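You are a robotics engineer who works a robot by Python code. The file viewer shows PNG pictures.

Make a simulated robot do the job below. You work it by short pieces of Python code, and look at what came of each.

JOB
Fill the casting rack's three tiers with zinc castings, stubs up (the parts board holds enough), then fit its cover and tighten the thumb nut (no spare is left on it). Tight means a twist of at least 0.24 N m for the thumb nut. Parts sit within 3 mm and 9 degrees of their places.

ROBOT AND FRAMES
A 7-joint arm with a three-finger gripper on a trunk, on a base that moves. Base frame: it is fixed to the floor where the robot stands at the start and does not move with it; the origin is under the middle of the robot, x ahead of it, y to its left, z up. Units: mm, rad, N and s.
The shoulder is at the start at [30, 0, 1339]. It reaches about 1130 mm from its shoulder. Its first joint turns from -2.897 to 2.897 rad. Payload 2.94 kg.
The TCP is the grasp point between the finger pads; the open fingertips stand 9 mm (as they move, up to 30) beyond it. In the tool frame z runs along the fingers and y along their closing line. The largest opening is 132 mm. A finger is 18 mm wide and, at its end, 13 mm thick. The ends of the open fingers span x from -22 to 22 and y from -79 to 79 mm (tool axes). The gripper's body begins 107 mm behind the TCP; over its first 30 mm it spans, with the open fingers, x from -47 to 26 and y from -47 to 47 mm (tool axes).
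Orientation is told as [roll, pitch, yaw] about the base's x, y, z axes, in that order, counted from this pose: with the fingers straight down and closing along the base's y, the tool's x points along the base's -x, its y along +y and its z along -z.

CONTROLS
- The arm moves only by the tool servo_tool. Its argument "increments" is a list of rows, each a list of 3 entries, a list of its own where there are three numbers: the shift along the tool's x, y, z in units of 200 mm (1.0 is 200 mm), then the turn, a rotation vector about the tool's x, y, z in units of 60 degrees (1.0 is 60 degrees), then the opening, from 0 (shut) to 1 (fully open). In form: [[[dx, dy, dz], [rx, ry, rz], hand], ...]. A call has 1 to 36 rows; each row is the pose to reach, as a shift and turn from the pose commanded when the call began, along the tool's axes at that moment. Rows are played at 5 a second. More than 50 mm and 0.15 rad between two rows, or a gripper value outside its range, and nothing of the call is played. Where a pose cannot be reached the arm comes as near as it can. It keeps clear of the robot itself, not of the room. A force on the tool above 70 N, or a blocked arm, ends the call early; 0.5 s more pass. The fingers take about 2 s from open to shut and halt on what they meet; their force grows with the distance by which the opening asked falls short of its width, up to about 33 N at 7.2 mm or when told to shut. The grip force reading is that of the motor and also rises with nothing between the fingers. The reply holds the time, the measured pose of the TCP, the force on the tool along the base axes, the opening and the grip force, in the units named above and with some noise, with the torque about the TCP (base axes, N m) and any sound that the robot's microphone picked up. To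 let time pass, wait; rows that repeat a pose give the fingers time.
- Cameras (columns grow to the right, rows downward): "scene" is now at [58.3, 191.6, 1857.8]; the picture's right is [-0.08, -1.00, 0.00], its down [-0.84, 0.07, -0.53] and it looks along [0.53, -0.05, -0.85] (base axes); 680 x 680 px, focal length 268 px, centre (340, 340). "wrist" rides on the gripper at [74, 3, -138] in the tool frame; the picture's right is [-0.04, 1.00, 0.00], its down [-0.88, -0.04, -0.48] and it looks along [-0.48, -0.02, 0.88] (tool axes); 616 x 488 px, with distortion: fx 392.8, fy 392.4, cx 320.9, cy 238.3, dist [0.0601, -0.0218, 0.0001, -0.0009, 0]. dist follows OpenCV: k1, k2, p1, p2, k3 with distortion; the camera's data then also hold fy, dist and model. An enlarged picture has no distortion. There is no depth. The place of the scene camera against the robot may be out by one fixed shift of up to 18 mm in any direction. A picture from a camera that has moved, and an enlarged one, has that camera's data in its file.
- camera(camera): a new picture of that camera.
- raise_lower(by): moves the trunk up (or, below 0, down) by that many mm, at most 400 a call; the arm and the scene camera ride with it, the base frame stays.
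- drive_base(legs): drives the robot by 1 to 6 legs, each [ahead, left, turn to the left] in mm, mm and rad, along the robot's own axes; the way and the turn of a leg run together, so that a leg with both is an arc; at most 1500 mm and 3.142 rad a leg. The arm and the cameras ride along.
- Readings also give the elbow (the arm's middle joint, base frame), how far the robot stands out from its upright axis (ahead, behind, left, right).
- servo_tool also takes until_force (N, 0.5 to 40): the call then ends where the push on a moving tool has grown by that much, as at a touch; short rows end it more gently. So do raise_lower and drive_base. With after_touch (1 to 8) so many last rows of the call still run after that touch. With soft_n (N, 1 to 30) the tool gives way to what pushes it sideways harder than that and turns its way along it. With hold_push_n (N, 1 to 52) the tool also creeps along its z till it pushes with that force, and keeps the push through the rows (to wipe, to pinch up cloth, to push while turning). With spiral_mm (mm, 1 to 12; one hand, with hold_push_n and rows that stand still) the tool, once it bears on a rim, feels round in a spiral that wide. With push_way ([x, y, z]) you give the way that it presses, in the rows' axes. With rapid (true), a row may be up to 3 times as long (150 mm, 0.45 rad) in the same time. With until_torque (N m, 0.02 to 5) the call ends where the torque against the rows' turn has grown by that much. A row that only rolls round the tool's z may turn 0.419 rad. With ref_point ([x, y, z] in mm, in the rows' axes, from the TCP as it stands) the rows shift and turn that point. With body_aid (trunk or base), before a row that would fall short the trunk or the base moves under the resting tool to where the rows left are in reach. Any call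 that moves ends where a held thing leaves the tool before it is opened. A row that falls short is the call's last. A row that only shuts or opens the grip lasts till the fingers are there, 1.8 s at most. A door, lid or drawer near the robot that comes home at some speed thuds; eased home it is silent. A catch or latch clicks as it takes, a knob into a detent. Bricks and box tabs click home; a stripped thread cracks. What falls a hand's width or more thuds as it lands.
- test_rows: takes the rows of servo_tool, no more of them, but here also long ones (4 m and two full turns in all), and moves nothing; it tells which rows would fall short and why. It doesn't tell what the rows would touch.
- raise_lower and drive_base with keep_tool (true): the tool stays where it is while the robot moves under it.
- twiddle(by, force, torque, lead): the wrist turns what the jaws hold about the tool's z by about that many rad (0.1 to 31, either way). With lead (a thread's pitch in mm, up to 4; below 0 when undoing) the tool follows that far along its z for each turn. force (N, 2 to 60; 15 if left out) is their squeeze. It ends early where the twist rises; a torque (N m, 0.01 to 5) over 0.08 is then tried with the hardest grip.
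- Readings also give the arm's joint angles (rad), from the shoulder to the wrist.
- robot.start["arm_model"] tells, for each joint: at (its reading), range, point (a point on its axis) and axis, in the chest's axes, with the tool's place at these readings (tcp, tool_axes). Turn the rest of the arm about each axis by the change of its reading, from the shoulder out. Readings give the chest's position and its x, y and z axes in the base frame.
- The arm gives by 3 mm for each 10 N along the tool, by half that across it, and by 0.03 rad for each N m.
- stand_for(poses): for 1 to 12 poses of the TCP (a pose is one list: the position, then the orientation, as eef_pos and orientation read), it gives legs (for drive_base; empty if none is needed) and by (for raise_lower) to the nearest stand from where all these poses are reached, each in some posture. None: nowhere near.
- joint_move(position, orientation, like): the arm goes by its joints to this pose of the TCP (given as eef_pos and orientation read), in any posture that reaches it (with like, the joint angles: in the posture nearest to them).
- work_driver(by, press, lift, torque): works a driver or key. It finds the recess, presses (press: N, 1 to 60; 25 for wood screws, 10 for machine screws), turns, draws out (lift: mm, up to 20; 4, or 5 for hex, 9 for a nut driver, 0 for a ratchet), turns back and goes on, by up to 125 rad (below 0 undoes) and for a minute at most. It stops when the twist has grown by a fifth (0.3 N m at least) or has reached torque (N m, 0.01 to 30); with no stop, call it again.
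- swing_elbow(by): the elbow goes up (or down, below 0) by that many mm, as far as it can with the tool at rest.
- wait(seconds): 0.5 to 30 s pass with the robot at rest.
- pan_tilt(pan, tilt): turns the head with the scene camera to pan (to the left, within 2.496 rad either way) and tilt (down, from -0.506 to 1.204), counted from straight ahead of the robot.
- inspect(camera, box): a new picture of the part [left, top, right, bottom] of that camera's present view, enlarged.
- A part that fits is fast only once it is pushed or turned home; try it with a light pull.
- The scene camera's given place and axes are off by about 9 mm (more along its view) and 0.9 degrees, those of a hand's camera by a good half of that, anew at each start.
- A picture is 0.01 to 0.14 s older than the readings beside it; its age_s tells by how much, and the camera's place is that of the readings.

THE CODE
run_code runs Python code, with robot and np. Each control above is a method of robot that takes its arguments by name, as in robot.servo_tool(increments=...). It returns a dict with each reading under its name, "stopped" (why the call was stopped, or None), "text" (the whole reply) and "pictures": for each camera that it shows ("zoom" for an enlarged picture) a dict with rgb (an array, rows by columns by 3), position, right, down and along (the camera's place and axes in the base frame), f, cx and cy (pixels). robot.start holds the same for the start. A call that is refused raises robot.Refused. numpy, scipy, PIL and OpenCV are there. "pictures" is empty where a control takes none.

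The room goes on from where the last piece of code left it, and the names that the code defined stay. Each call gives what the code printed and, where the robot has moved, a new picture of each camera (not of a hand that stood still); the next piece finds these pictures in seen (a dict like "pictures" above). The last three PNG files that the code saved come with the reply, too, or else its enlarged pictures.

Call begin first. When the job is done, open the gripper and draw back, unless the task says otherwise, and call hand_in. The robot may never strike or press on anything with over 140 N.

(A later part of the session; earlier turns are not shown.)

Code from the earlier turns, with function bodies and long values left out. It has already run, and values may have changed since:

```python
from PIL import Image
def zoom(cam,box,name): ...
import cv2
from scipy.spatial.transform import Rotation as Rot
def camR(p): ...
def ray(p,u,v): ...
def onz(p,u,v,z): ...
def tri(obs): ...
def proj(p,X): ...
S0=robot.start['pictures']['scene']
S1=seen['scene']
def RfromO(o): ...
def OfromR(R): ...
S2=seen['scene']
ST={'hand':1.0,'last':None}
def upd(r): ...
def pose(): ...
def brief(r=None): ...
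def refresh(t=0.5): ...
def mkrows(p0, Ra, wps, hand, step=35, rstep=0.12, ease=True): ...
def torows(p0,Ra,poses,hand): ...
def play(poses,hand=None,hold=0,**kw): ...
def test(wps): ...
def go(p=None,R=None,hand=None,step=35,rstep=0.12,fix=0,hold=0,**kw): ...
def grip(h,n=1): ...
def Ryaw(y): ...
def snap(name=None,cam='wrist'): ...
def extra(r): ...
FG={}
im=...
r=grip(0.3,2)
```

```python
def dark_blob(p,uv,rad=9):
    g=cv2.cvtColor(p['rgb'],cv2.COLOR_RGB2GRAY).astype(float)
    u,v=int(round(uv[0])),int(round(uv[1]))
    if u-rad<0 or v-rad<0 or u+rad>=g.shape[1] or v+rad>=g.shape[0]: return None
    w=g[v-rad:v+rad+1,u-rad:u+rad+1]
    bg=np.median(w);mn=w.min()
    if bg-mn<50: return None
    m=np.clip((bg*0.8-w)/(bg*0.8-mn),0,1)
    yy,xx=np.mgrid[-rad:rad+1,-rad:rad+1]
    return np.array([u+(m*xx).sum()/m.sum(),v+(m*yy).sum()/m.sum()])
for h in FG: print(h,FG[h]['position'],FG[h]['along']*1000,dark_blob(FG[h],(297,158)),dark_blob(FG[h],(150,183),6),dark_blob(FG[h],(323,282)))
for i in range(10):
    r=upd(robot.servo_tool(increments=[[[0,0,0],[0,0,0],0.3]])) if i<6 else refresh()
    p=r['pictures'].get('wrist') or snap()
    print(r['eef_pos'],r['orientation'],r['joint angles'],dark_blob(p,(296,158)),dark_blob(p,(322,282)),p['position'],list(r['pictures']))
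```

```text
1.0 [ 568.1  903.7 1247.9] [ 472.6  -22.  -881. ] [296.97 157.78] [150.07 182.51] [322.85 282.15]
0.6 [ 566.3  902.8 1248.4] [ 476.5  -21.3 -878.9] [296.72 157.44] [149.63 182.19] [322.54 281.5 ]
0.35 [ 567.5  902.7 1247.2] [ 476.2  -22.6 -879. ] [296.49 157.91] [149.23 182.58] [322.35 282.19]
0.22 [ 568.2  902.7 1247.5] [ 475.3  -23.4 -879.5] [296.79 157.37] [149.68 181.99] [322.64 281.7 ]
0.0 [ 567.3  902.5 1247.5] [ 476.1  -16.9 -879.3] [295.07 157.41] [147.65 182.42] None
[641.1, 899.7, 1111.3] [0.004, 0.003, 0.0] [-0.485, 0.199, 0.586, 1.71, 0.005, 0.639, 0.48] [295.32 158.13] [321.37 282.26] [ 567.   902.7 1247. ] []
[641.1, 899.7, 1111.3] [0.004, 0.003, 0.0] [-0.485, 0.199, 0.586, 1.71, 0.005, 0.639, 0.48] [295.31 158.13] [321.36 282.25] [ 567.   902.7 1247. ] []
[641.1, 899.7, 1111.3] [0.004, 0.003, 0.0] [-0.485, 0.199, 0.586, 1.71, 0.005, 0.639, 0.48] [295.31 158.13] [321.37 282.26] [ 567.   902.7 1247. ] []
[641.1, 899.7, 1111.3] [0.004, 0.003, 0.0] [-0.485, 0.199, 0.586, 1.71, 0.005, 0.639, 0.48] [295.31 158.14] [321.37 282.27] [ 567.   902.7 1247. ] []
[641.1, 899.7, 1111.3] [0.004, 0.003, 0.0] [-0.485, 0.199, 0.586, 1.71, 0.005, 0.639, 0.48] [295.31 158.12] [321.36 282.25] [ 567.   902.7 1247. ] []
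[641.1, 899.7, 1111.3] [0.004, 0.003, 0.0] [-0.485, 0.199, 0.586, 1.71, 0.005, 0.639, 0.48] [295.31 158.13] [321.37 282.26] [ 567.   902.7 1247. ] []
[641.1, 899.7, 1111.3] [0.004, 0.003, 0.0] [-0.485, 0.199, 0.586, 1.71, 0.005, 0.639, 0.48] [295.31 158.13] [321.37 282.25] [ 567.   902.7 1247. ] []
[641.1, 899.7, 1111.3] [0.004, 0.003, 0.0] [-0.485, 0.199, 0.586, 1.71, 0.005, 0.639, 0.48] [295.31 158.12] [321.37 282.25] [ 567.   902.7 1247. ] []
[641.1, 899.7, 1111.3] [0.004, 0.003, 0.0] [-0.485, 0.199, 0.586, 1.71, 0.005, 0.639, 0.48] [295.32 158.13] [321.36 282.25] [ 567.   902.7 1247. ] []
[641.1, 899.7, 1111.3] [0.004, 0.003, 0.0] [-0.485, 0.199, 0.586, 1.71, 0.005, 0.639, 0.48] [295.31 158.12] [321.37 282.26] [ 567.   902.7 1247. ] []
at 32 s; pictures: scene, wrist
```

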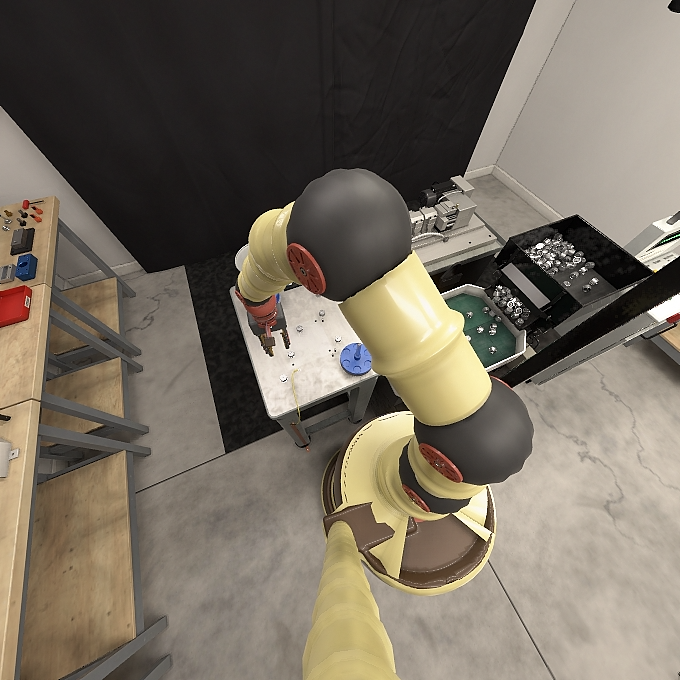

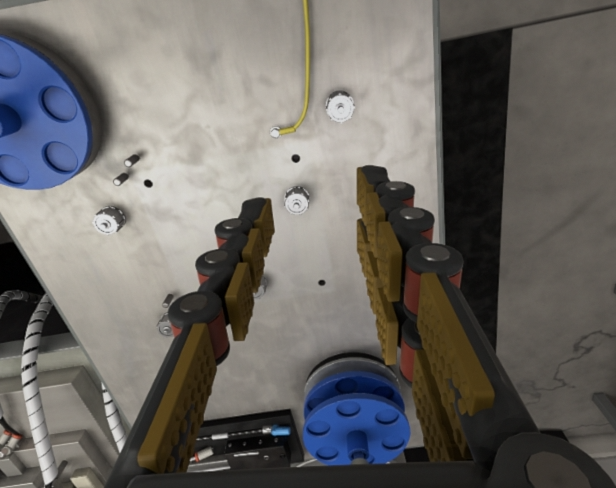

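```python
CMD={'p':np.array([640.7,900.0,1110.3]),'R':Ryaw(0)}
def rebase():
    CMD['p'],CMD['R']=pose()
def play(poses,hand=None,hold=0,quiet=False,**kw):
    if hand is not None: ST['hand']=hand
    poses=list(poses)+[poses[-1]]*hold
    while poses:
        chunk=poses[:36];poses=poses[36:]
        r=upd(robot.servo_tool(increments=torows(CMD['p'],CMD['R'],chunk,ST['hand']),**kw))
        ex=[e for e in extra(r) if not e.startswith('mean force')]
        if ex and not quiet: print('  !',ex)
        CMD['p'],CMD['R']=np.array(chunk[-1][0],float),chunk[-1][1]
        pm,Rm=pose()
        if r['stopped']:
            if not quiet: print('  STOPPED',r['stopped'])
            rebase(); break
        if np.linalg.norm(pm-CMD['p'])>4 or Rot.from_matrix(Rm.T@CMD['R']).magnitude()>0.03:
            if not quiet: print('  OFF',pm-CMD['p'],Rot.from_matrix(Rm.T@CMD['R']).magnitude())
    return r
def go(p=None,R=None,hand=None,step=35,rstep=0.12,hold=0,**kw):
    p=CMD['p'] if p is None else np.array(p,float); R=CMD['R'] if R is None else R
    return play(mkrows(CMD['p'],CMD['R'],[(p,R)],hand,step,rstep),hand,hold=hold,**kw)
def test(wps):
    ps=mkrows(CMD['p'],CMD['R'],[(np.array(p,float),R) for p,R in wps],ST['hand'],step=100,rstep=0.3,ease=False)
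    return robot.test_rows(increments=torows(CMD['p'],CMD['R'],ps[:36],ST['hand']))['text']
def grip(h,n=1):
    ST['hand']=h
    r=upd(robot.servo_tool(increments=[[[0,0,0],[0,0,0],float(h)]]*n))
    ex=[e for e in extra(r) if not e.startswith('mean force')]
    if ex: print('  !',ex)
    return r
def snap(name=None,cam='wrist'):
    r=robot.camera(camera=cam); p=r['pictures'][cam]
    p['tcp'],p['R']=pose(); p['cp'],p['cR']=CMD['p'].copy(),CMD['R'].copy(); p['q']=ST['last']['joint angles']
    if name: Image.fromarray(p['rgb']).save(name)
    return p
P=FG[1.0]
H0=np.array([onz(P,u,v,810) for u,v in [(297,157.8),(150,182.5),(322.9,282.1),(198,301)]]);print(H0)
grip(1.0)
CAL=[]
cps=[([640,850,1110],[0,0,0]),([700,800,1060],[0,0,0]),([720,820,980],[0,0,0]),([760,830,930],[0,-0.2,0]),([700,860,980],[0,0.0,-0.5]),([740,900,1000],[0,0,-1.0]),([790,900,1030],[0,0,-1.5]),
     ([760,880,1060],[0,0.2,-0.6]),([740,800,1060],[0,0.3,0]),([720,760,1060],[0,0,0.5]),([760,740,1060],[0,0,1.0]),([800,740,1060],[0,0,1.5]),([720,780,1040],[0.25,0,0.3]),([700,840,1000],[-0.25,-0.1,-0.2])]
for pp,oo in cps:
    t=test([(pp,RfromO(oo))])
    if 'every row' not in t: print(pp,oo,t); continue
    r=go(pp,RfromO(oo),hold=1); CAL.append(snap())
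    print(np.array(r['eef_pos'])-pp,(np.array(r['orientation'])-oo)*1000,r['trunk travel left (down, up)'])
def sheet(ps,name,cols=4,sc=0.5):
    ims=[cv2.resize(p['rgb'] if isinstance(p,dict) else p,None,fx=sc,fy=sc,interpolation=cv2.INTER_AREA) for p in ps]
    while len(ims)%cols: ims.append(np.zeros_like(ims[0]))
    Image.fromarray(np.concatenate([np.concatenate(ims[i:i+cols],1) for i in range(0,len(ims),cols)],0)).save(name)
sheet(CAL,'z1.png',4,0.6)
```

```text
[[697.96 870.09 810.  ]
 [720.97 697.34 810.  ]
 [869.99 892.59 810.  ]
 [893.71 719.93 810.  ]]
[ 0.  -0.2  1.5] [-3. -2.  3.] [-402.0, 138.0]
[ 0.1  0.5 -0.3] [-3. -2.  3.] [-402.0, 138.0]
[-0.4 -0.4  0.8] [-3. -2.  3.] [-402.0, 138.0]
[ 0.4 -0.5  0.3] [-2.  1. -3.] [-402.0, 138.0]
[ 1.1  0.3 -0.5] [0. 2. 4.] [-402.0, 138.0]
[-0.6 -0.7 -0.6] [ 8. -4.  2.] [-402.0, 138.0]
[-0.2  0.9 -0.3] [ 5. -3.  2.] [-402.0, 138.0]
[ 0.2  0.6 -0.2] [3. 1. 0.] [-402.0, 138.0]
[-0.9 -0.3  1.4] [ 4. -3. -4.] [-402.0, 138.0]
[-1.   0.1  0.2] [-2. -7. -2.] [-402.0, 138.0]
[-0.7  1.1  0.2] [-4.  3.  1.] [-402.0, 138.0]
[0.1 0.1 0.6] [ 1.  2. -2.] [-402.0, 138.0]
[-0.1 -0.3  0.2] [ 0.  0. -3.] [-402.0, 138.0]
[-0.2 -0.4  1.5] [ 7. -2. -2.] [-402.0, 138.0]
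at 60 s; pictures: scene, wrist, z1.png
```

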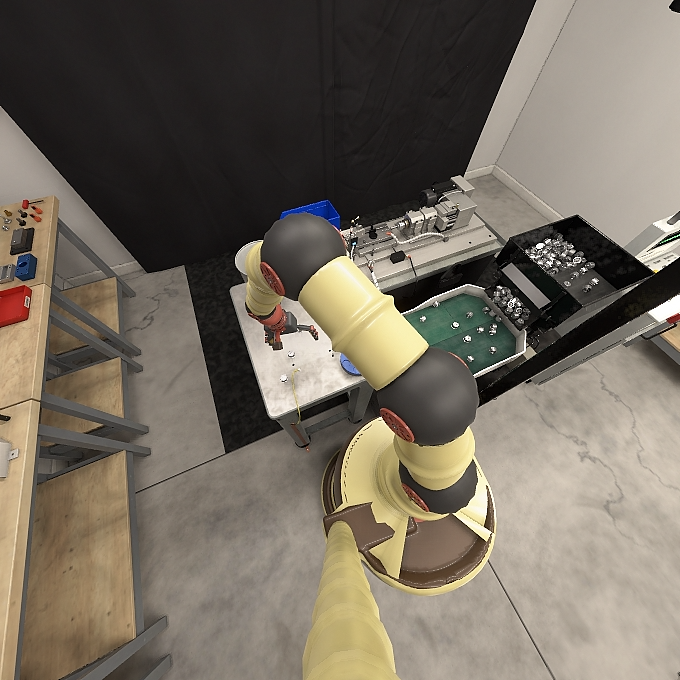

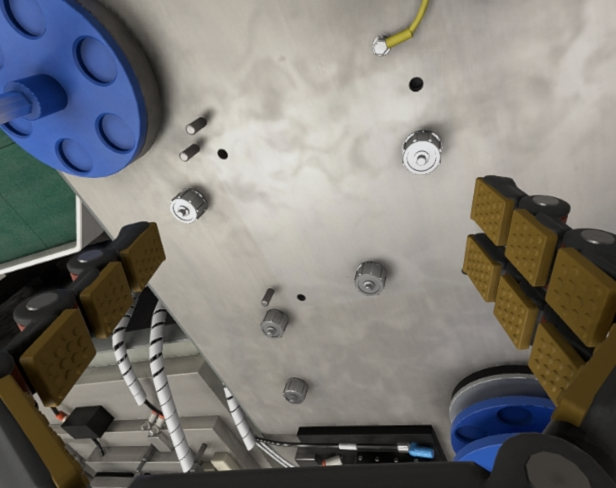

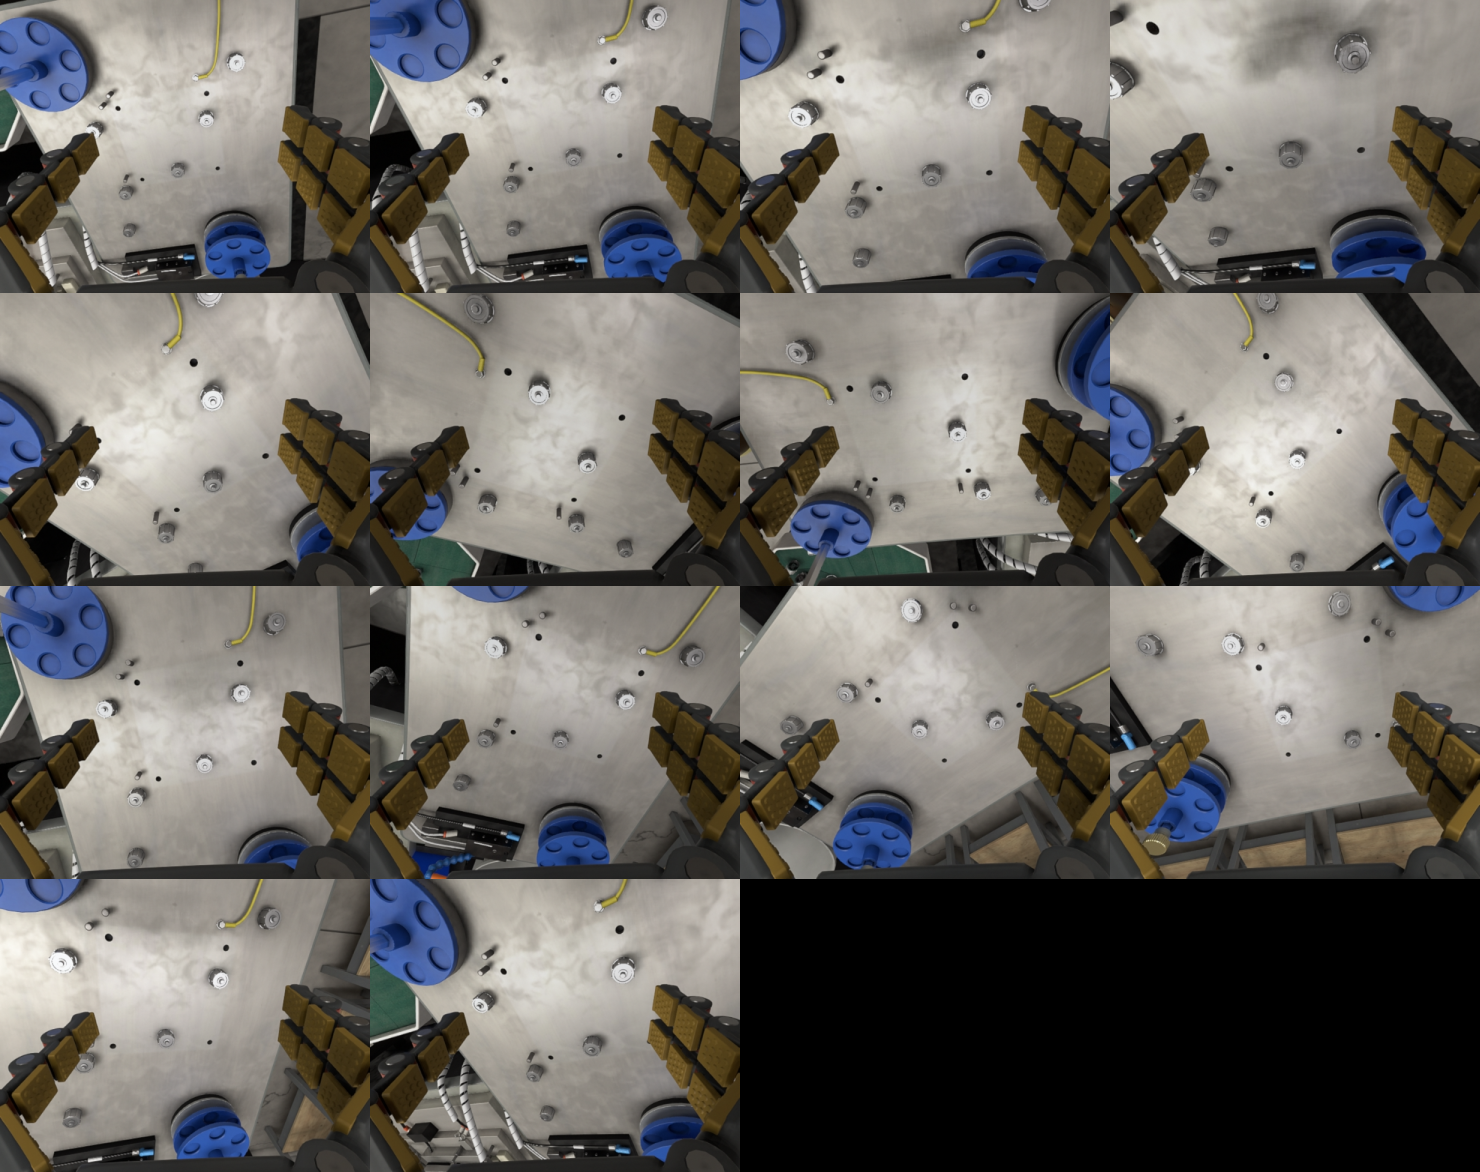

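```python
from scipy.optimize import least_squares
def find_hole(p,uv,srch=22):
    g=cv2.cvtColor(p['rgb'],cv2.COLOR_RGB2GRAY)
    m=(g<70).astype(np.uint8)
    n,lab,st,cen=cv2.connectedComponentsWithStats(m)
    best=None
    for i in range(1,n):
        x,y,w,h,a=st[i]
        if 10<a<450 and a>0.55*w*h and max(w,h)<1.7*min(w,h):
            d=np.linalg.norm(cen[i]-uv)
            if d<srch and (best is None or d<best[0]): best=(d,cen[i],max(w,h))
    if best is None: return None
    rad=int(best[2]/2+4);u,v=np.round(best[1]).astype(int)
    if u-rad<0 or v-rad<0 or u+rad>=616 or v+rad>=488: return None
    w=g[v-rad:v+rad+1,u-rad:u+rad+1].astype(float)
    ring=np.concatenate([w[0],w[-1],w[:,0],w[:,-1]]);bg=np.median(ring)
    if ring.min()<0.7*bg: return None
    mm=np.clip((bg*0.85-w)/(bg*0.5),0,1);yy,xx=np.mgrid[-rad:rad+1,-rad:rad+1]
    return np.array([u+(mm*xx).sum()/mm.sum(),v+(mm*yy).sum()/mm.sum()])
OBS=[]
for i,p in enumerate(CAL):
    for j,uv in enumerate(proj(p,H0)):
        f=find_hole(p,uv)
        if f is not None: OBS.append((i,j,f))
print(len(OBS))
# nominal hand-eye
ts=np.array([p['R'].T@(p['position']-p['tcp']) for p in CAL]);print(ts.mean(0),ts.std(0))
Rs=Rot.from_matrix([p['R'].T@camR(p) for p in CAL]);Rc0=Rs.mean().as_matrix();tc0=ts.mean(0);print(Rc0, (Rs*Rs.mean().inv()).magnitude()*1000)
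def mkcam(p,tp,tR,tc,Rc):
    q=dict(p);M=tR@Rc;q['position']=tp+tR@tc;q['right'],q['down'],q['along']=M[:,0],M[:,1],M[:,2];return q
def fit(mode):
    def res(x):
        tc=tc0+x[:3];Rc=Rot.from_rotvec(x[3:6]).as_matrix()@Rc0;H=x[6:18].reshape(4,3);out=[]
        for i,j,f in OBS:
            p=CAL[i]
            if mode=='c': tp,tR=p['cp'],p['cR']
            elif mode=='m': tp,tR=p['tcp'],p['R']
            elif mode=='pm': tp,tR=p['tcp'],p['cR']
            elif mode=='rm': tp,tR=p['cp'],p['R']
            else: tp,tR=(p['cp']+p['tcp'])/2,Rot.from_matrix([p['cR'],p['R']]).mean().as_matrix()
            out+=list(proj(mkcam(p,tp,tR,tc,Rc),H[j])[0]-f)
        return np.array(out)
    s=least_squares(res,np.r_[np.zeros(6),H0.ravel()],x_scale=[1,1,1,.003,.003,.003]+[1]*12)
    print(mode,'rms',np.sqrt(np.mean(s.fun**2)),'dt',s.x[:3],'drot mrad',s.x[3:6]*1000);print(s.x[6:].reshape(4,3))
    return s
sols={m:fit(m) for m in ('c','m','pm','rm','avg')}
```

```text
37
[  73.54    3.13 -137.54] [0.96 0.84 0.9 ]
[[-0.04 -0.88 -0.48]
 [ 1.   -0.04 -0.02]
 [ 0.   -0.48  0.88]] [1.43 2.17 1.06 0.79 3.73 1.61 1.16 1.58 3.79 1.44 3.15 0.95 2.5  1.19]
c rms 0.4923641825783692 dt [ 7.22 -0.17 -5.22] drot mrad [-15.67   3.18   0.28]
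[[678.91 877.88 846.5 ]
 [699.76 718.01 846.28]
 [838.98 898.79 846.4 ]
 [859.61 738.74 846.15]]
m rms 0.4008327382963417 dt [ 3.74  1.23 -5.03] drot mrad [-12.2    6.31   0.55]
[[681.38 877.75 848.37]
 [701.83 719.27 849.87]
 [839.95 898.16 848.61]
 [860.77 739.48 848.29]]
pm rms 0.7134471761340692 dt [ 6.75 -0.29 -7.13] drot mrad [-15.98   3.53   3.02]
[[679.41 877.72 848.52]
 [699.45 718.02 849.75]
 [838.92 897.92 849.16]
 [859.4  738.02 848.53]]
rm rms 0.3659841885261424 dt [ 4.21  1.34 -3.18] drot mrad [-11.95   6.01  -2.14]
[[680.88 877.94 846.35]
 [702.12 719.27 846.46]
 [840.03 899.04 845.85]
 [860.99 740.2  845.91]]
avg rms 0.3387948899287421 dt [ 5.47  0.54 -5.09] drot mrad [-13.92   4.72   0.4 ]
[[680.16 877.82 847.43]
 [700.81 718.65 848.06]
 [839.46 898.47 847.5 ]
 [860.19 739.13 847.21]]
at 60 s; pictures: none, as the robot has not moved
```

```python
s=sols['avg'];TC=tc0+s.x[:3];RC=Rot.from_rotvec(s.x[3:6]).as_matrix()@Rc0;H0=s.x[6:].reshape(4,3)
OBS=[]
for i,p in enumerate(CAL):
    for j,uv in enumerate(proj(mkcam(p,p['cp'],p['cR'],TC,RC),H0)):
        f=find_hole(p,uv,6)
        if f is not None: OBS.append((i,j,f))
print(len(OBS))
def picpose(p):
    M=camR(p);U,_,Vt=np.linalg.svd(M);M=U@Vt
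    R=M@Rc0.T; return np.array(p['position'])-R@tc0,R
for p in CAL:
    a,Ra=picpose(p)
    print(a-p['cp'],Rot.from_matrix(Ra@p['cR'].T).as_rotvec()*1000,'|',p['tcp']-p['cp'],Rot.from_matrix(p['R']@p['cR'].T).as_rotvec()*1000)
def fit2(w):
    def res(x):
        tc=tc0+x[:3];Rc=Rot.from_rotvec(x[3:6]).as_matrix()@Rc0;H=x[6:18].reshape(4,3);out=[]
        for i,j,f in OBS:
            p=CAL[i];a,Ra=picpose(p)
            tp=p['cp']+w[0]*(p['tcp']-p['cp'])+w[1]*(a-p['cp'])
            rv=w[2]*Rot.from_matrix(p['R']@p['cR'].T).as_rotvec()+w[3]*Rot.from_matrix(Ra@p['cR'].T).as_rotvec()
            tR=Rot.from_rotvec(rv).as_matrix()@p['cR']
            out+=list(proj(mkcam(p,tp,tR,tc,Rc),H[j])[0]-f)
        return np.array(out)
    s=least_squares(res,np.r_[np.zeros(6),H0.ravel()],x_scale=[1,1,1,.003,.003,.003]+[1]*12)
    print(w,'rms %.3f'%np.sqrt(np.mean(s.fun**2)),'dt',s.x[:3],'drot mrad',s.x[3:6]*1000,s.x[8::3])
    return s
for w in [(0,0,0,0),(1,0,1,0),(0,1,0,1),(0,0,1,0),(0,0,0,1),(.5,.5,.5,.5),(.3,.3,.5,.5),(0,0,.5,.5),(.3,0,.7,0),(0.3,0.3,0.3,0.3)]: fit2(w)
```

```text
51
[-0.41 -0.15  1.51] [-3.2  -1.82  1.6 ] | [ 0.  -0.2  1.5] [-3. -2.  3.]
[0.43 0.14 0.07] [-3.4   0.12  3.2 ] | [ 0.1  0.5 -0.3] [-3. -2.  3.]
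[0.36 0.08 0.49] [-3.2  -1.52  2.07] | [-0.4 -0.4  0.8] [-3. -2.  3.]
[-0.54 -0.18  0.71] [-1.26  1.09 -3.02] | [ 0.4 -0.5  0.3] [-1.96  1.   -3.4 ]
[1.08 0.75 0.64] [ 0.82 -1.7   5.39] | [ 1.1  0.3 -0.5] [0.96 1.76 4.  ]
[-0.13 -0.26  0.93] [ 0.2  -7.48  2.17] | [-0.6 -0.7 -0.6] [ 0.97 -8.89  2.02]
[ 1.12 -0.8  -0.  ] [-1.62 -5.31  1.45] | [-0.2  0.9 -0.3] [-2.63 -5.2   2.01]
[ 0.19  0.08 -0.25] [ 3.93 -1.74 -1.49] | [ 0.2  0.6 -0.2] [ 2.99 -0.83 -0.6 ]
[-0.87 -0.04 -0.65] [ 2.68  0.46 -4.14] | [-0.9 -0.3  1.4] [ 3.82 -3.01 -5.18]
[-0.49 -1.03  1.23] [ 0.6  -8.13 -1.79] | [-1.   0.1  0.2] [ 1.59 -7.1  -2.01]
[ 0.2  -1.2  -1.18] [-1.61 -1.22  0.59] | [-0.7  1.1  0.2] [-4.68 -1.75  1.01]
[-0.47 -1.37 -0.09] [-2.    0.72 -2.84] | [0.1 0.1 0.6] [-1.92  1.14 -2.  ]
[0.22 0.22 0.55] [ 0.93 -2.24 -2.39] | [-0.1 -0.3  0.2] [ 0. -0. -3.]
[ 0.16 -0.91  0.79] [ 5.93 -2.37 -0.85] | [-0.2 -0.4  1.5] [ 6.42 -3.35 -1.29]
(0, 0, 0, 0) rms 0.480 dt [ 6.51  0.74 -4.7 ] drot mrad [-14.42   2.36  -0.38] [846.7  846.33 847.02 846.57]
(1, 0, 1, 0) rms 0.430 dt [ 4.14  1.84 -4.  ] drot mrad [-10.46   4.63  -0.1 ] [848.17 848.59 848.19 848.27]
(0, 1, 0, 1) rms 0.521 dt [ 1.75 -0.87 -5.63] drot mrad [-18.4    8.14   4.09] [851.66 850.8  851.31 850.58]
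(0, 0, 1, 0) rms 0.394 dt [ 4.17  0.81 -3.69] drot mrad [-12.39   6.33  -1.08] [846.51 846.33 846.26 846.14]
(0, 0, 0, 1) rms 0.339 dt [ 4.07  0.36 -4.31] drot mrad [-15.07   6.08   0.87] [847.44 847.3  847.51 847.17]
(0.5, 0.5, 0.5, 0.5) rms 0.321 dt [ 2.91  0.48 -4.78] drot mrad [-14.43   6.36   1.97] [849.94 849.73 849.78 849.45]
(0.3, 0.3, 0.5, 0.5) rms 0.270 dt [ 3.38  0.52 -4.46] drot mrad [-14.14   6.3    1.12] [848.76 848.57 848.63 848.34]
(0, 0, 0.5, 0.5) rms 0.334 dt [ 4.12  0.58 -3.99] drot mrad [-13.73   6.19  -0.11] [846.97 846.81 846.88 846.65]
(0.3, 0, 0.7, 0) rms 0.266 dt [ 4.86  1.1  -4.04] drot mrad [-12.4   4.6  -0.6] [847.06 847.   847.06 846.9 ]
(0.3, 0.3, 0.3, 0.3) rms 0.280 dt [ 4.35  0.59 -4.72] drot mrad [-14.41   4.74   1.01] [848.63 848.35 848.66 848.29]
at 60 s; pictures: none, as the robot has not moved
```

```python
s=fit2((0.3,0.25,0.5,0.4));TC=tc0+s.x[:3];RC=Rot.from_rotvec(s.x[3:6]).as_matrix()@Rc0;H0=s.x[6:].reshape(4,3);print(TC,H0)
def best_pose(p,wc=1.0):
    a,Ra=picpose(p)
    dp=0.3*(p['tcp']-p['cp'])+0.25*(a-p['cp'])
    if np.linalg.norm((p['tcp']+a)/2-p['cp'])>2.0 or wc==0: dp=(p['tcp']+a)/2-p['cp']
    rv=0.5*Rot.from_matrix(p['R']@p['cR'].T).as_rotvec()+0.42*Rot.from_matrix(Ra@p['cR'].T).as_rotvec()
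    return p['cp']+dp,Rot.from_rotvec(rv).as_matrix()@p['cR']
def cal(p):
    if p.get('cal'): return p
    tp,tR=best_pose(p); q=mkcam(p,tp,tR,TC,RC); q['cal']=True;q['bp'],q['bR']=tp,tR; return q
def tag(p):
    p['tcp'],p['R']=pose(); p['cp'],p['cR']=CMD['p'].copy(),CMD['R'].copy(); p['q']=ST['last']['joint angles']; return p
def wsnap(name=None): return cal(snap(name))
def wzoom(box,name=None):
    p=robot.inspect(camera='wrist',box=[float(b) for b in box])['pictures']['zoom']
    if name: Image.fromarray(p['rgb']).save(name)
    return cal(tag(p))
def nowcam():
    return mkcam(CAL[0],CMD['p'],CMD['R'],TC,RC)
def wzoom_at(X,half,name=None):
    u,v=proj(nowcam(),X)[0];hw=half;hh=half*488/616
    u=np.clip(u,hw,616-hw);v=np.clip(v,hh,488-hh)
    return wzoom([round(u-hw),round(v-hh),round(u+hw),round(v+hh)],name)
C=[cal(p) for p in CAL]
print('pocket ctr guess',onz(C[0],78,103,890))
print('hub',tri([(C[6],(830-740)/.6,(543-293)/.6),(C[0],35/.6,70/.6),(C[8],47/.6,(625-586)/.6)]))
print('nut',tri([(C[11],(1157-1110)/.6,(843-586)/.6),(S0,115+189/4.25,240+116/4.25)]))
r=go([700,820,1080],Ryaw(-0.9))
print(test([([660,740,1080],Ryaw(-1.3))]))
r=go([660,740,1080],Ryaw(-1.3),hold=1);print(brief(),r['elbow'])
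```

```text
(0.3, 0.25, 0.5, 0.4) rms 0.246 dt [ 3.75  0.62 -4.42] drot mrad [-13.91   5.81   0.83] [848.47 848.28 848.38 848.1 ]
[  77.29    3.75 -141.96] [[681.46 877.55 848.47]
 [702.02 719.04 848.28]
 [839.91 897.99 848.38]
 [860.45 739.56 848.1 ]]
pocket ctr guess [614.2  646.42 890.  ]
hub (array([627.08, 624.5 , 893.68]), [4.06, 4.0, 0.26])
nut (array([ 986.74,  886.1 , 1031.57]), [14.84, 14.84])
every row is in reach
t64.0 p[660.2, 740.6, 1080.7] o[0.003, 0.002, -1.303] F[0.0, 1.0, 1.0] T[-0.02, -0.02, 0.01] w131.9 gf0.0 stop=None [401.4, 694.5, 1679.4]
at 64 s; pictures: scene, wrist
```

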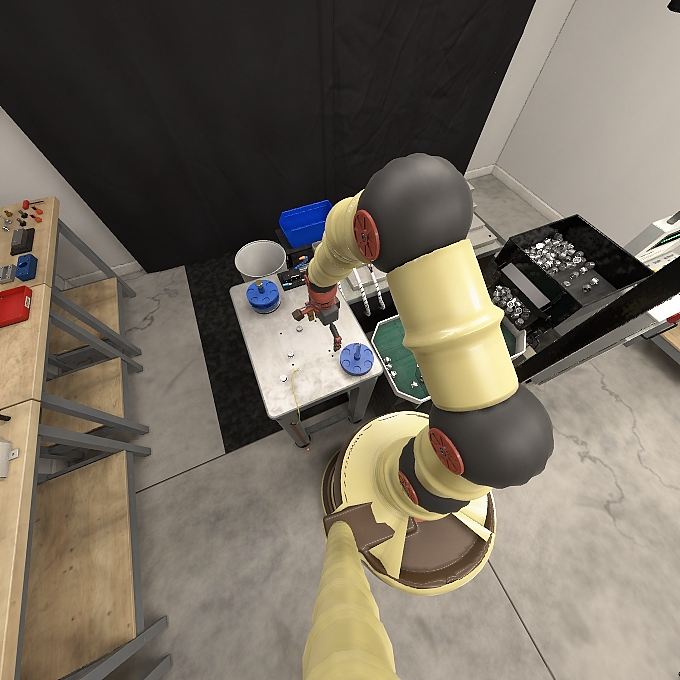

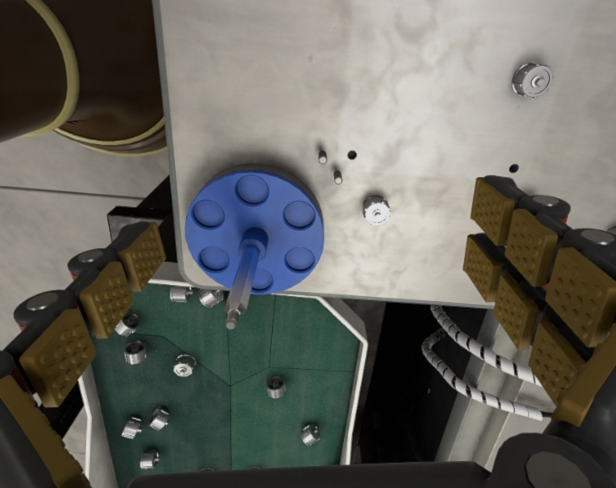

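```python
RK1=wsnap()
RZ1=wzoom([150,160,365,330],'z1.png')
RZ1b=wzoom([190,270,280,341],'z2.png')
Zc=wzoom([345,185,408,235],'z3.png')
print('post top',tri([(RK1,231,326),(cal(tag(dict(CAL[6]))) if False else C[6],(813-740)/.6,(581-293)/.6)]))
```

```text
post top (array([613.32, 568.05, 933.6 ]), [9.8, 9.8])
at 64 s; pictures: z1.png, z2.png, z3.png
```

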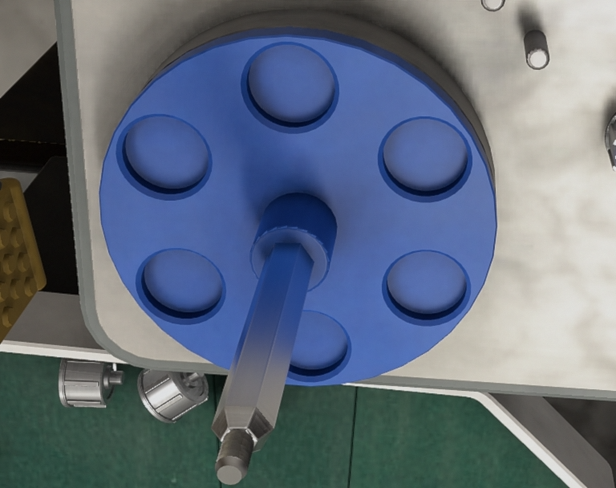

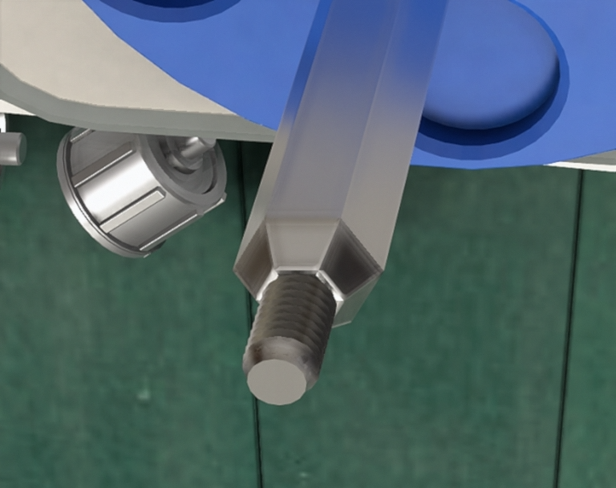

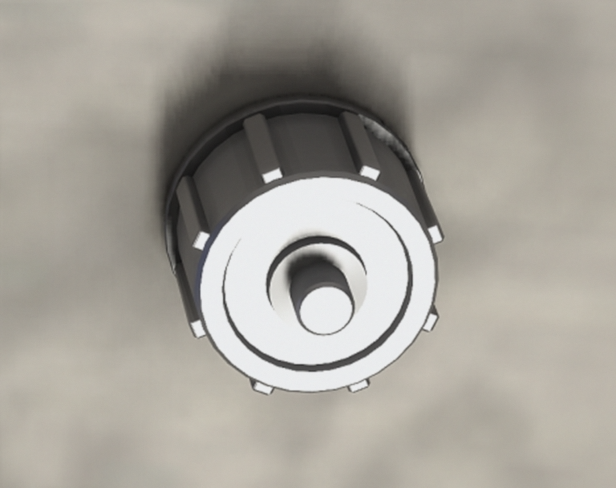

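```python
def Rt(yaw,tilt=0,roll=0): return RfromO([roll,-tilt,yaw])
print(test([([650,800,1060],Rt(-1.6,0.3)),([650,790,950],Rt(-1.6,0.7))]))
go([650,800,1060],Rt(-1.6,0.3));go([650,790,950],Rt(-1.6,0.7),hold=1);print(brief())
RK2=wsnap()
RZ2=wzoom([140,40,480,310],'z1.png')
RZ2b=wzoom_at([627,625,1010],50,'z2.png')
Zc2=wzoom_at([738,680,858],30,'z3.png')
```

```text
every row is in reach
t67.3 p[650.0, 789.6, 949.2] o[0.007, -0.7, -1.606] F[0.1, 0.3, -0.6] T[-0.02, -0.01, 0.01] w131.9 gf0.1 stop=None
at 67 s; pictures: scene, wrist, z1.png, z2.png, z3.png
```

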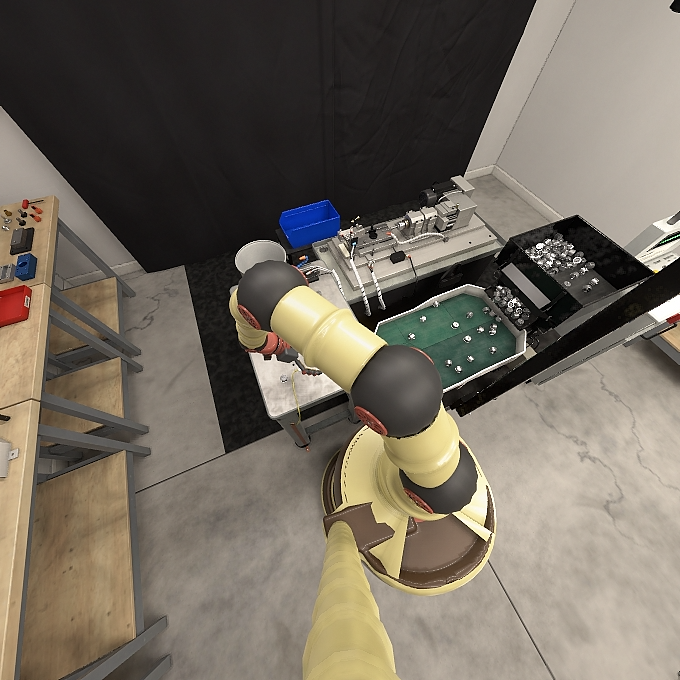

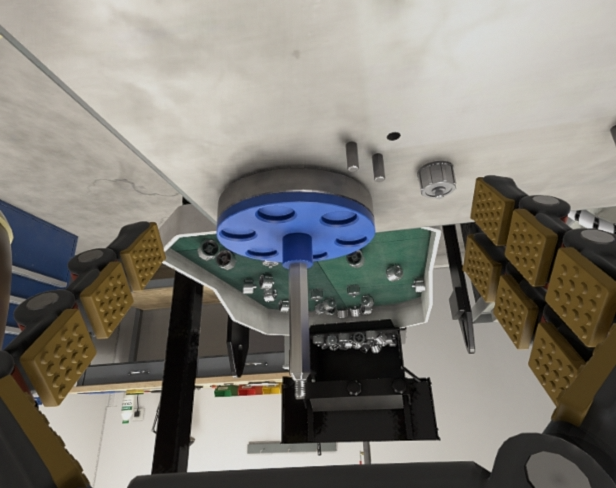

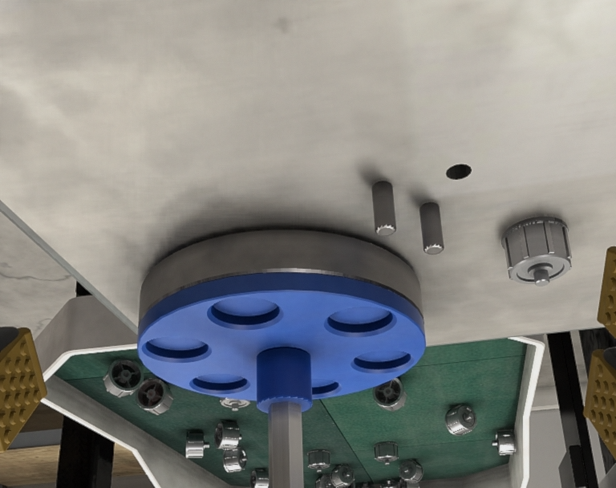

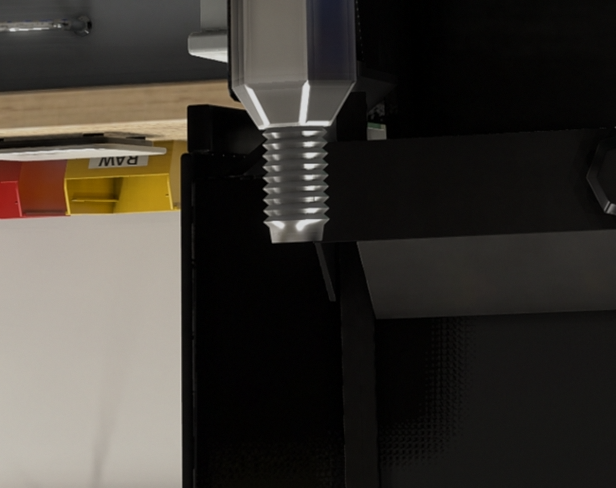

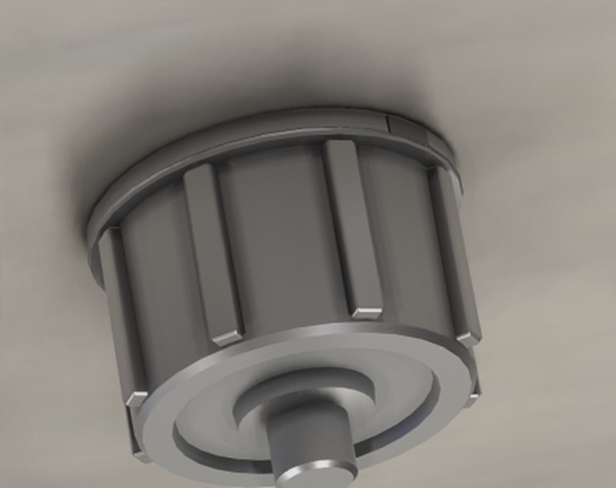

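```python
top,e=tri([(RZ1b,277,381),(RZ2b,297,240.5)]);print('stud top',top,e)
stub,e=tri([(Zc,326.5,310),(Zc2,318,484)]);print('stub top',stub,e)
pk1=[(290,85.5),(425,158),(425,287),(181,286),(164,156)]
pk2=[(245,312),(360,319),(382,361),(220,382),(176,348)]
PK=[]
for a,b in zip(pk1,pk2):
    X,e=tri([(RZ1,*a),(RZ2,*b)]);PK.append(X);print(X,e)
def onvert(p,u,v,xy):
    # point on vertical plane through xy facing camera
    o,d=ray(p,u,v);n=np.r_[np.array(xy[:2])-o[:2],0];n/=np.linalg.norm(n)
    t=(np.r_[xy[:2],0]-o)@n/(d@n);return o+t*d
for nm,(u,v) in dict(studL=(264,190),studR=(329,190),studbot=(295,124),hexL=(232,88),hexR=(356,80),t1=(263,148),t2=(263,223)).items(): print(nm,onvert(RZ2b,u,v,top))
for nm,(u,v) in dict(hubL=(257,402),hubR=(312,402),hubbotL=(257,358),hubbotR=(312,358)).items(): print(nm,onvert(RZ2,u,v,top))
def fitcirc(obs,x0,fixz=None,fixr=None,fixxy=None):
    def un(x):
        x=list(x);
        if fixxy is not None: x[0],x[1]=fixxy[:2]
        if fixz is not None: x[2]=fixz
        if fixr is not None: x[3]=fixr
        return x
    def res(x):
        x=un(x);return [np.linalg.norm(onz(p,u,v,x[2])[:2]-x[:2])-x[3] for p,u,v in obs]
    s=least_squares(res,x0);return np.array(un(s.x)),s.fun
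print('casting top',fitcirc([(Zc,201,283),(Zc,320,175),(Zc,438,283),(Zc,315,391),(Zc2,140,430),(Zc2,300,327),(Zc2,476,385),(Zc2,230,479)],[*stub[:2],862,11]))
print('casting flange',fitcirc([(Zc,300,95),(Zc,166,220),(Zc,200,135),(Zc,400,135),(Zc2,88,235),(Zc2,200,132),(Zc2,320,108),(Zc2,440,140)],[*stub[:2],848,12],fixxy=stub))
print('tier',fitcirc([(RZ1,100,200),(RZ1,496,220),(RZ1,300,386),(RZ1,300,36),(RZ2,138,345),(RZ2,426,345),(RZ2,280,291),(RZ2,200,396)],[*top[:2],880,60]))
print('pocket outer',fitcirc([(RZ1,241,86),(RZ1,339,86),(RZ1,290,38),(RZ1,290,133)],[*PK[0],14],fixz=PK[0][2]))
print('pocket inner',fitcirc([(RZ1,247,84),(RZ1,334,84),(RZ1,290,127)],[*PK[0],14],fixz=PK[0][2]-1.2))
```

```text
stud top [ 625.13  625.43 1008.73] [0.05, 0.05]
stub top [738.56 671.17 873.62] [0.06, 0.06]
[614.9  674.87 879.76] [0.01, 0.01]
[662.31 658.62 878.75] [0.02, 0.02]
[672.25 610.06 879.88] [0.17, 0.17]
[588.07 591.65 878.92] [0.04, 0.04]
[577.62 641.13 879.41] [0.1, 0.1]
studL [ 621.25  625.84 1002.89]
studR [ 629.07  625.01 1003.22]
studbot [625.15 625.43 995.51]
hexL [617.57 626.22 991.02]
hexR [632.74 624.63 990.71]
t1 [621.22 625.84 998.1 ]
t2 [ 621.06  625.86 1006.6 ]
hubL [612.6  626.75 902.95]
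hubR [637.94 624.08 903.65]
hubbotL [612.76 626.73 880.97]
hubbotR [638.73 623.99 881.6 ]
casting top (array([738.92, 670.89, 866.68,  12.18]), array([-0.15, -0.09,  0.03, -0.08,  0.18,  0.05,  0.02,  0.04]))
casting flange (array([738.56, 671.17, 849.79,  13.7 ]), array([-0.07, -0.22,  0.18,  0.27, -0.02,  0.05, -0.02, -0.17]))
tier (array([625.2 , 626.31, 881.63,  67.59]), array([-0.94, -0.5 , -0.17, -0.58, -0.55, -0.19,  1.6 ,  1.33]))
pocket outer (array([614.96, 674.54, 879.76,  16.  ]), array([-0.28, -0.28,  0.29,  0.28]))
pocket inner (array([615.11, 673.91, 878.56,  14.02]), array([-0., -0.,  0.]))
at 67 s; pictures: none, as the robot has not moved
```

```python
go([680,830,1060],Rt(-1.6,0.3));go([760,830,1000],Rt(-0.3,0.0),hold=1)
grip(28/132,2);print(brief())
FZ28=wzoom([215,150,440,328],'z1.png')
zs=zoom('scene',[255,280,325,350],'z3.png')
grip(70/132,2);print(brief())
FZ70=wzoom([150,150,520,443],'z2.png')
```

```text
t73.9 p[760.6, 831.2, 1000.7] o[-0.003, 0.001, -0.297] F[0.6, -0.5, -0.5] T[0.02, 0.0, 0.01] w27.8 gf0.0 stop=None
t75.3 p[760.1, 831.0, 1001.9] o[0.004, -0.003, -0.297] F[0.6, -0.1, 0.6] T[0.0, 0.01, 0.01] w70.3 gf0.0 stop=None
at 75 s; pictures: scene, wrist, z1.png, z3.png, z2.png
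```

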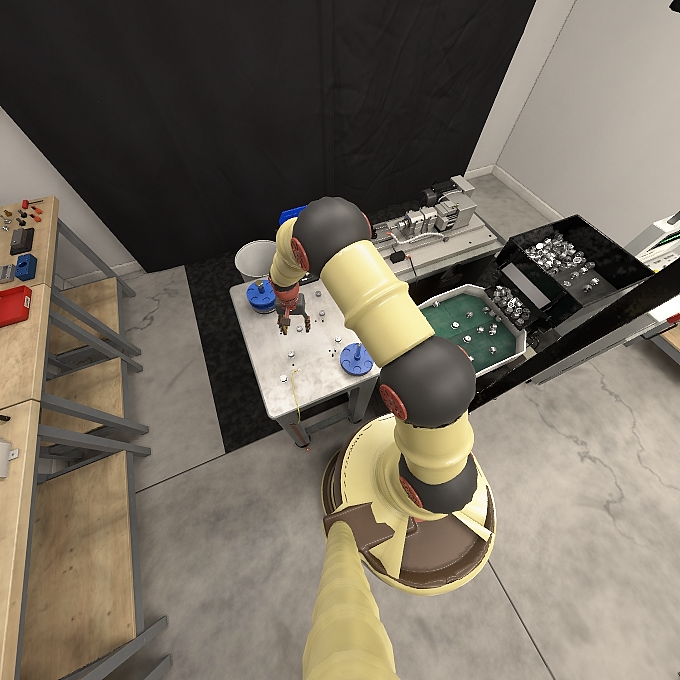

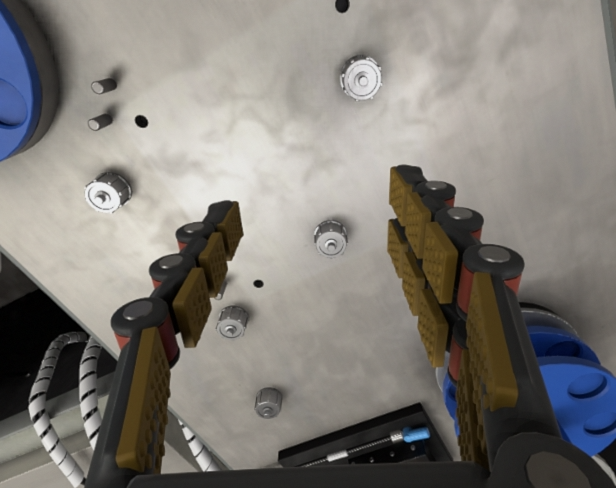

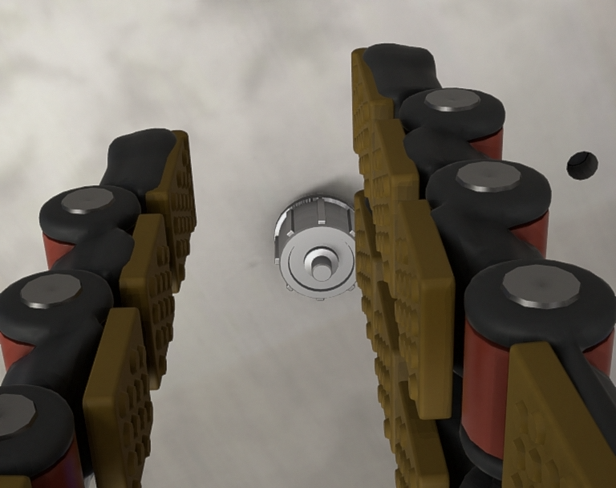

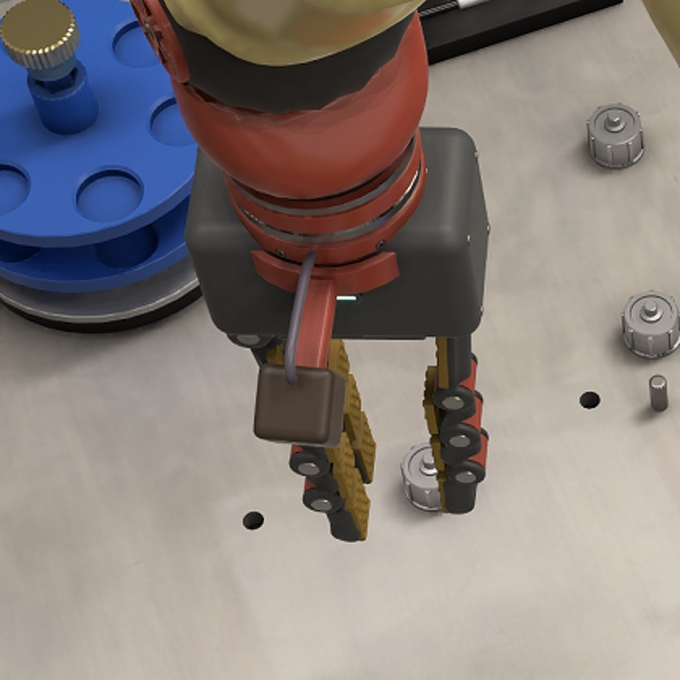

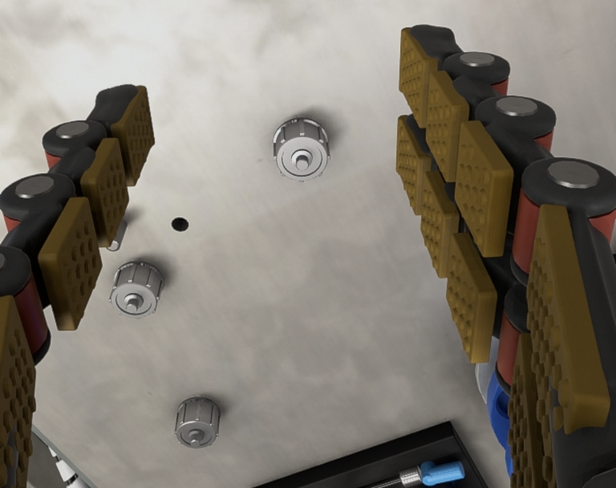

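```python
def toolray(p,u,v):
    q=mkcam(p,np.zeros(3),np.eye(3),TC,RC);return ray(q,u,v)
def ontool(p,u,v,ax,val):
    o,d=toolray(p,u,v);return o+d*(val-o[ax])/d[ax]
print('w70 by y plane')
for nm,(u,v,y) in dict(th_tip_near=(146,87,-35),th_tip_far=(154,143,-35),th_pad_base_near=(128,123,-35),th_pad_base_far=(135,184,-35),f1_tip_near=(401,29,35),f1_tip_far=(400,85,35),f2_tip_near=(398,118,35),f2_tip_far=(396,170,35),f1_base_near=(418,60,35),f1_base_far=(417,124,35)).items():
    print(nm,ontool(FZ70,u,v,1,y))
print('w70 by x plane')
for nm,(u,v,x) in dict(th_tip=(146,87,9),th_back=(100,93,9),f1_tip=(401,29,22),f1_back=(453,32,22),f1_kn=(476,60,22),f1_knR=(509,68,22),f1_kn2=(513,106,22),f1_kn2R=(555,115,22),f1_kn3=(574,176,22),th_kn=(71,129,9),th_knL=(43,143,9),th_kn2=(30,184,9)).items():
    print(nm,ontool(FZ70,u,v,0,x))
print('w28')
for nm,(u,v,x) in dict(th_tip=(187,132,9),th_tipfar=(197,220,-9),th_back=(110,140,9),th_padbase=(163,190,9),f1_tip=(353,50,22),f1_back=(433,52,22),f1_kn=(451,99,22),f1_knR=(505,112,22),f1_kn2=(489,176,22),f1_kn2R=(550,190,22),f1_kn3=(541,286,22),f1_kn3R=(620,300,22),th_kn=(87,199,9),th_knL=(40,215,9),th_kn2=(50,290,9)).items():
    print(nm,ontool(FZ28,u,v,0,x))
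P=FG[1.0]
for nm,(u,v,x) in dict(th_tip=(157,223,9),f1_tip=(476,178,22)).items(): print(nm,ontool(P,u,v,0,x))
```

```text
w70 by y plane
th_tip_near [  8.82 -35.    25.69]
th_tip_far [ -8.04 -35.    24.84]
th_pad_base_near [  9.72 -35.     1.29]
th_pad_base_far [ -5.42 -35.    -1.97]
f1_tip_near [20.3  35.   30.29]
f1_tip_far [ 4.73 35.   28.44]
f2_tip_near [-5.96 35.   29.49]
f2_tip_far [-23.19  35.    29.37]
f1_base_near [20.37 35.    6.33]
f1_base_far [ 4.77 35.    3.53]
w70 by x plane
th_tip [  9.   -34.9   25.24]
th_back [  9.   -46.84  22.52]
f1_tip [22.   34.07 25.16]
f1_back [22.   46.64 20.77]
f1_kn [22.   47.04  0.36]
f1_knR [22.   52.77 -5.43]
f1_kn2 [ 22.    47.39 -25.12]
f1_kn2R [ 22.    53.76 -29.93]
f1_kn3 [ 22.    48.49 -52.1 ]
th_kn [  9.   -48.78   0.93]
th_knL [  9.   -53.43  -5.87]
th_kn2 [  9.   -50.35 -24.44]
w28
th_tip [  9.   -14.39  27.19]
th_tipfar [ -9.   -14.41  29.89]
th_back [  9.   -27.13  25.24]
th_padbase [  9.   -16.39   4.57]
f1_tip [22.   13.78 26.94]
f1_back [22.   26.38 24.01]
f1_kn [22.   26.17  2.78]
f1_knR [22.   32.73 -3.15]
f1_kn2 [ 22.    26.92 -23.64]
f1_kn2R [ 22.    33.23 -28.27]
f1_kn3 [ 22.    27.45 -49.92]
f1_kn3R [ 22.    34.34 -53.21]
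th_kn [  9.   -27.52   2.65]
th_knL [  9.   -33.62  -2.02]
th_kn2 [  9.   -28.17 -23.79]
th_tip [  9.   -64.9    6.22]
f1_tip [22.   64.55  6.47]
at 75 s; pictures: none, as the robot has not moved
```

```python
grip(28/132,1)
go([765,800,888],Rt(-0.3),hold=1);print(brief())
def creep(d,force=3,step=1.0,**kw):
    d=np.array(d,float);n=int(np.ceil(np.linalg.norm(d)/step))
    return play([(CMD['p']+d*(i+1)/n,CMD['R']) for i in range(n)],until_force=force,**kw)
r=creep([0,0,-16],3,0.7);print(r['text'])
r=refresh(1);print(brief())
T1=wsnap('z1.png')
go(CMD['p']+[0,0,30]);print(brief())
```

```text
t78.1 p[764.3, 800.3, 887.3] o[-0.001, -0.002, -0.298] F[0.2, 1.1, 0.6] T[0.02, 0.0, -0.01] w27.9 gf0.1 stop=None
  ! ["stopped in row 16: the force on the tool changed by as much as was asked; the commanded pose now lies on the row's line, as far along as the tool got"]
  STOPPED stopped in row 16: the force on the tool changed by as much as was asked; the commanded pose now lies on the row's line, as far along as the tool got
clock: 81.8
eef_pos: [764.6, 800.1, 879.5]
orientation: [-0.001, -0.002, -0.298]
force: [0.7, 0.4, -0.2]
wrist_torque: [0.01, 0.02, 0.05]
grip_width: 27.9
gripper_force: 0.0
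joint angles: [-0.241, 0.728, 0.658, 1.302, 0.0, 0.445, 0.538]
elbow: [544.5, 746.2, 1506.6]
joints allow a turn about the tool's z of: [2.443, -3.491]
trunk travel left (down, up): [-402.0, 138.0]
robot x, y, heading: [152.4, 661.1, 0.004]
stands out: [673.0, 272.0, 279.0, 270.0]
chest position: [159.7, 659.5, 1337.8]
chest axes: [[1.0, 0.0005, -0.0058], [-0.0005, 1.0, -0.0022], [0.0058, 0.0022, 1.0]]
head pan, tilt: [-0.302, 1.049]
stopped in row 16: the force on the tool changed by as much as was asked; the commanded pose now lies on the row's line, as far along as the tool got
t82.8 p[764.6, 800.0, 879.6] o[-0.001, -0.002, -0.298] F[1.0, 0.0, 0.3] T[0.04, -0.01, -0.01] w27.9 gf0.1 stop=None
t83.6 p[764.6, 800.9, 909.1] o[0.001, -0.004, -0.298] F[0.3, -0.1, -0.1] T[0.02, 0.01, 0.02] w27.9 gf0.1 stop=None
at 84 s; pictures: scene, wrist, z1.png
```

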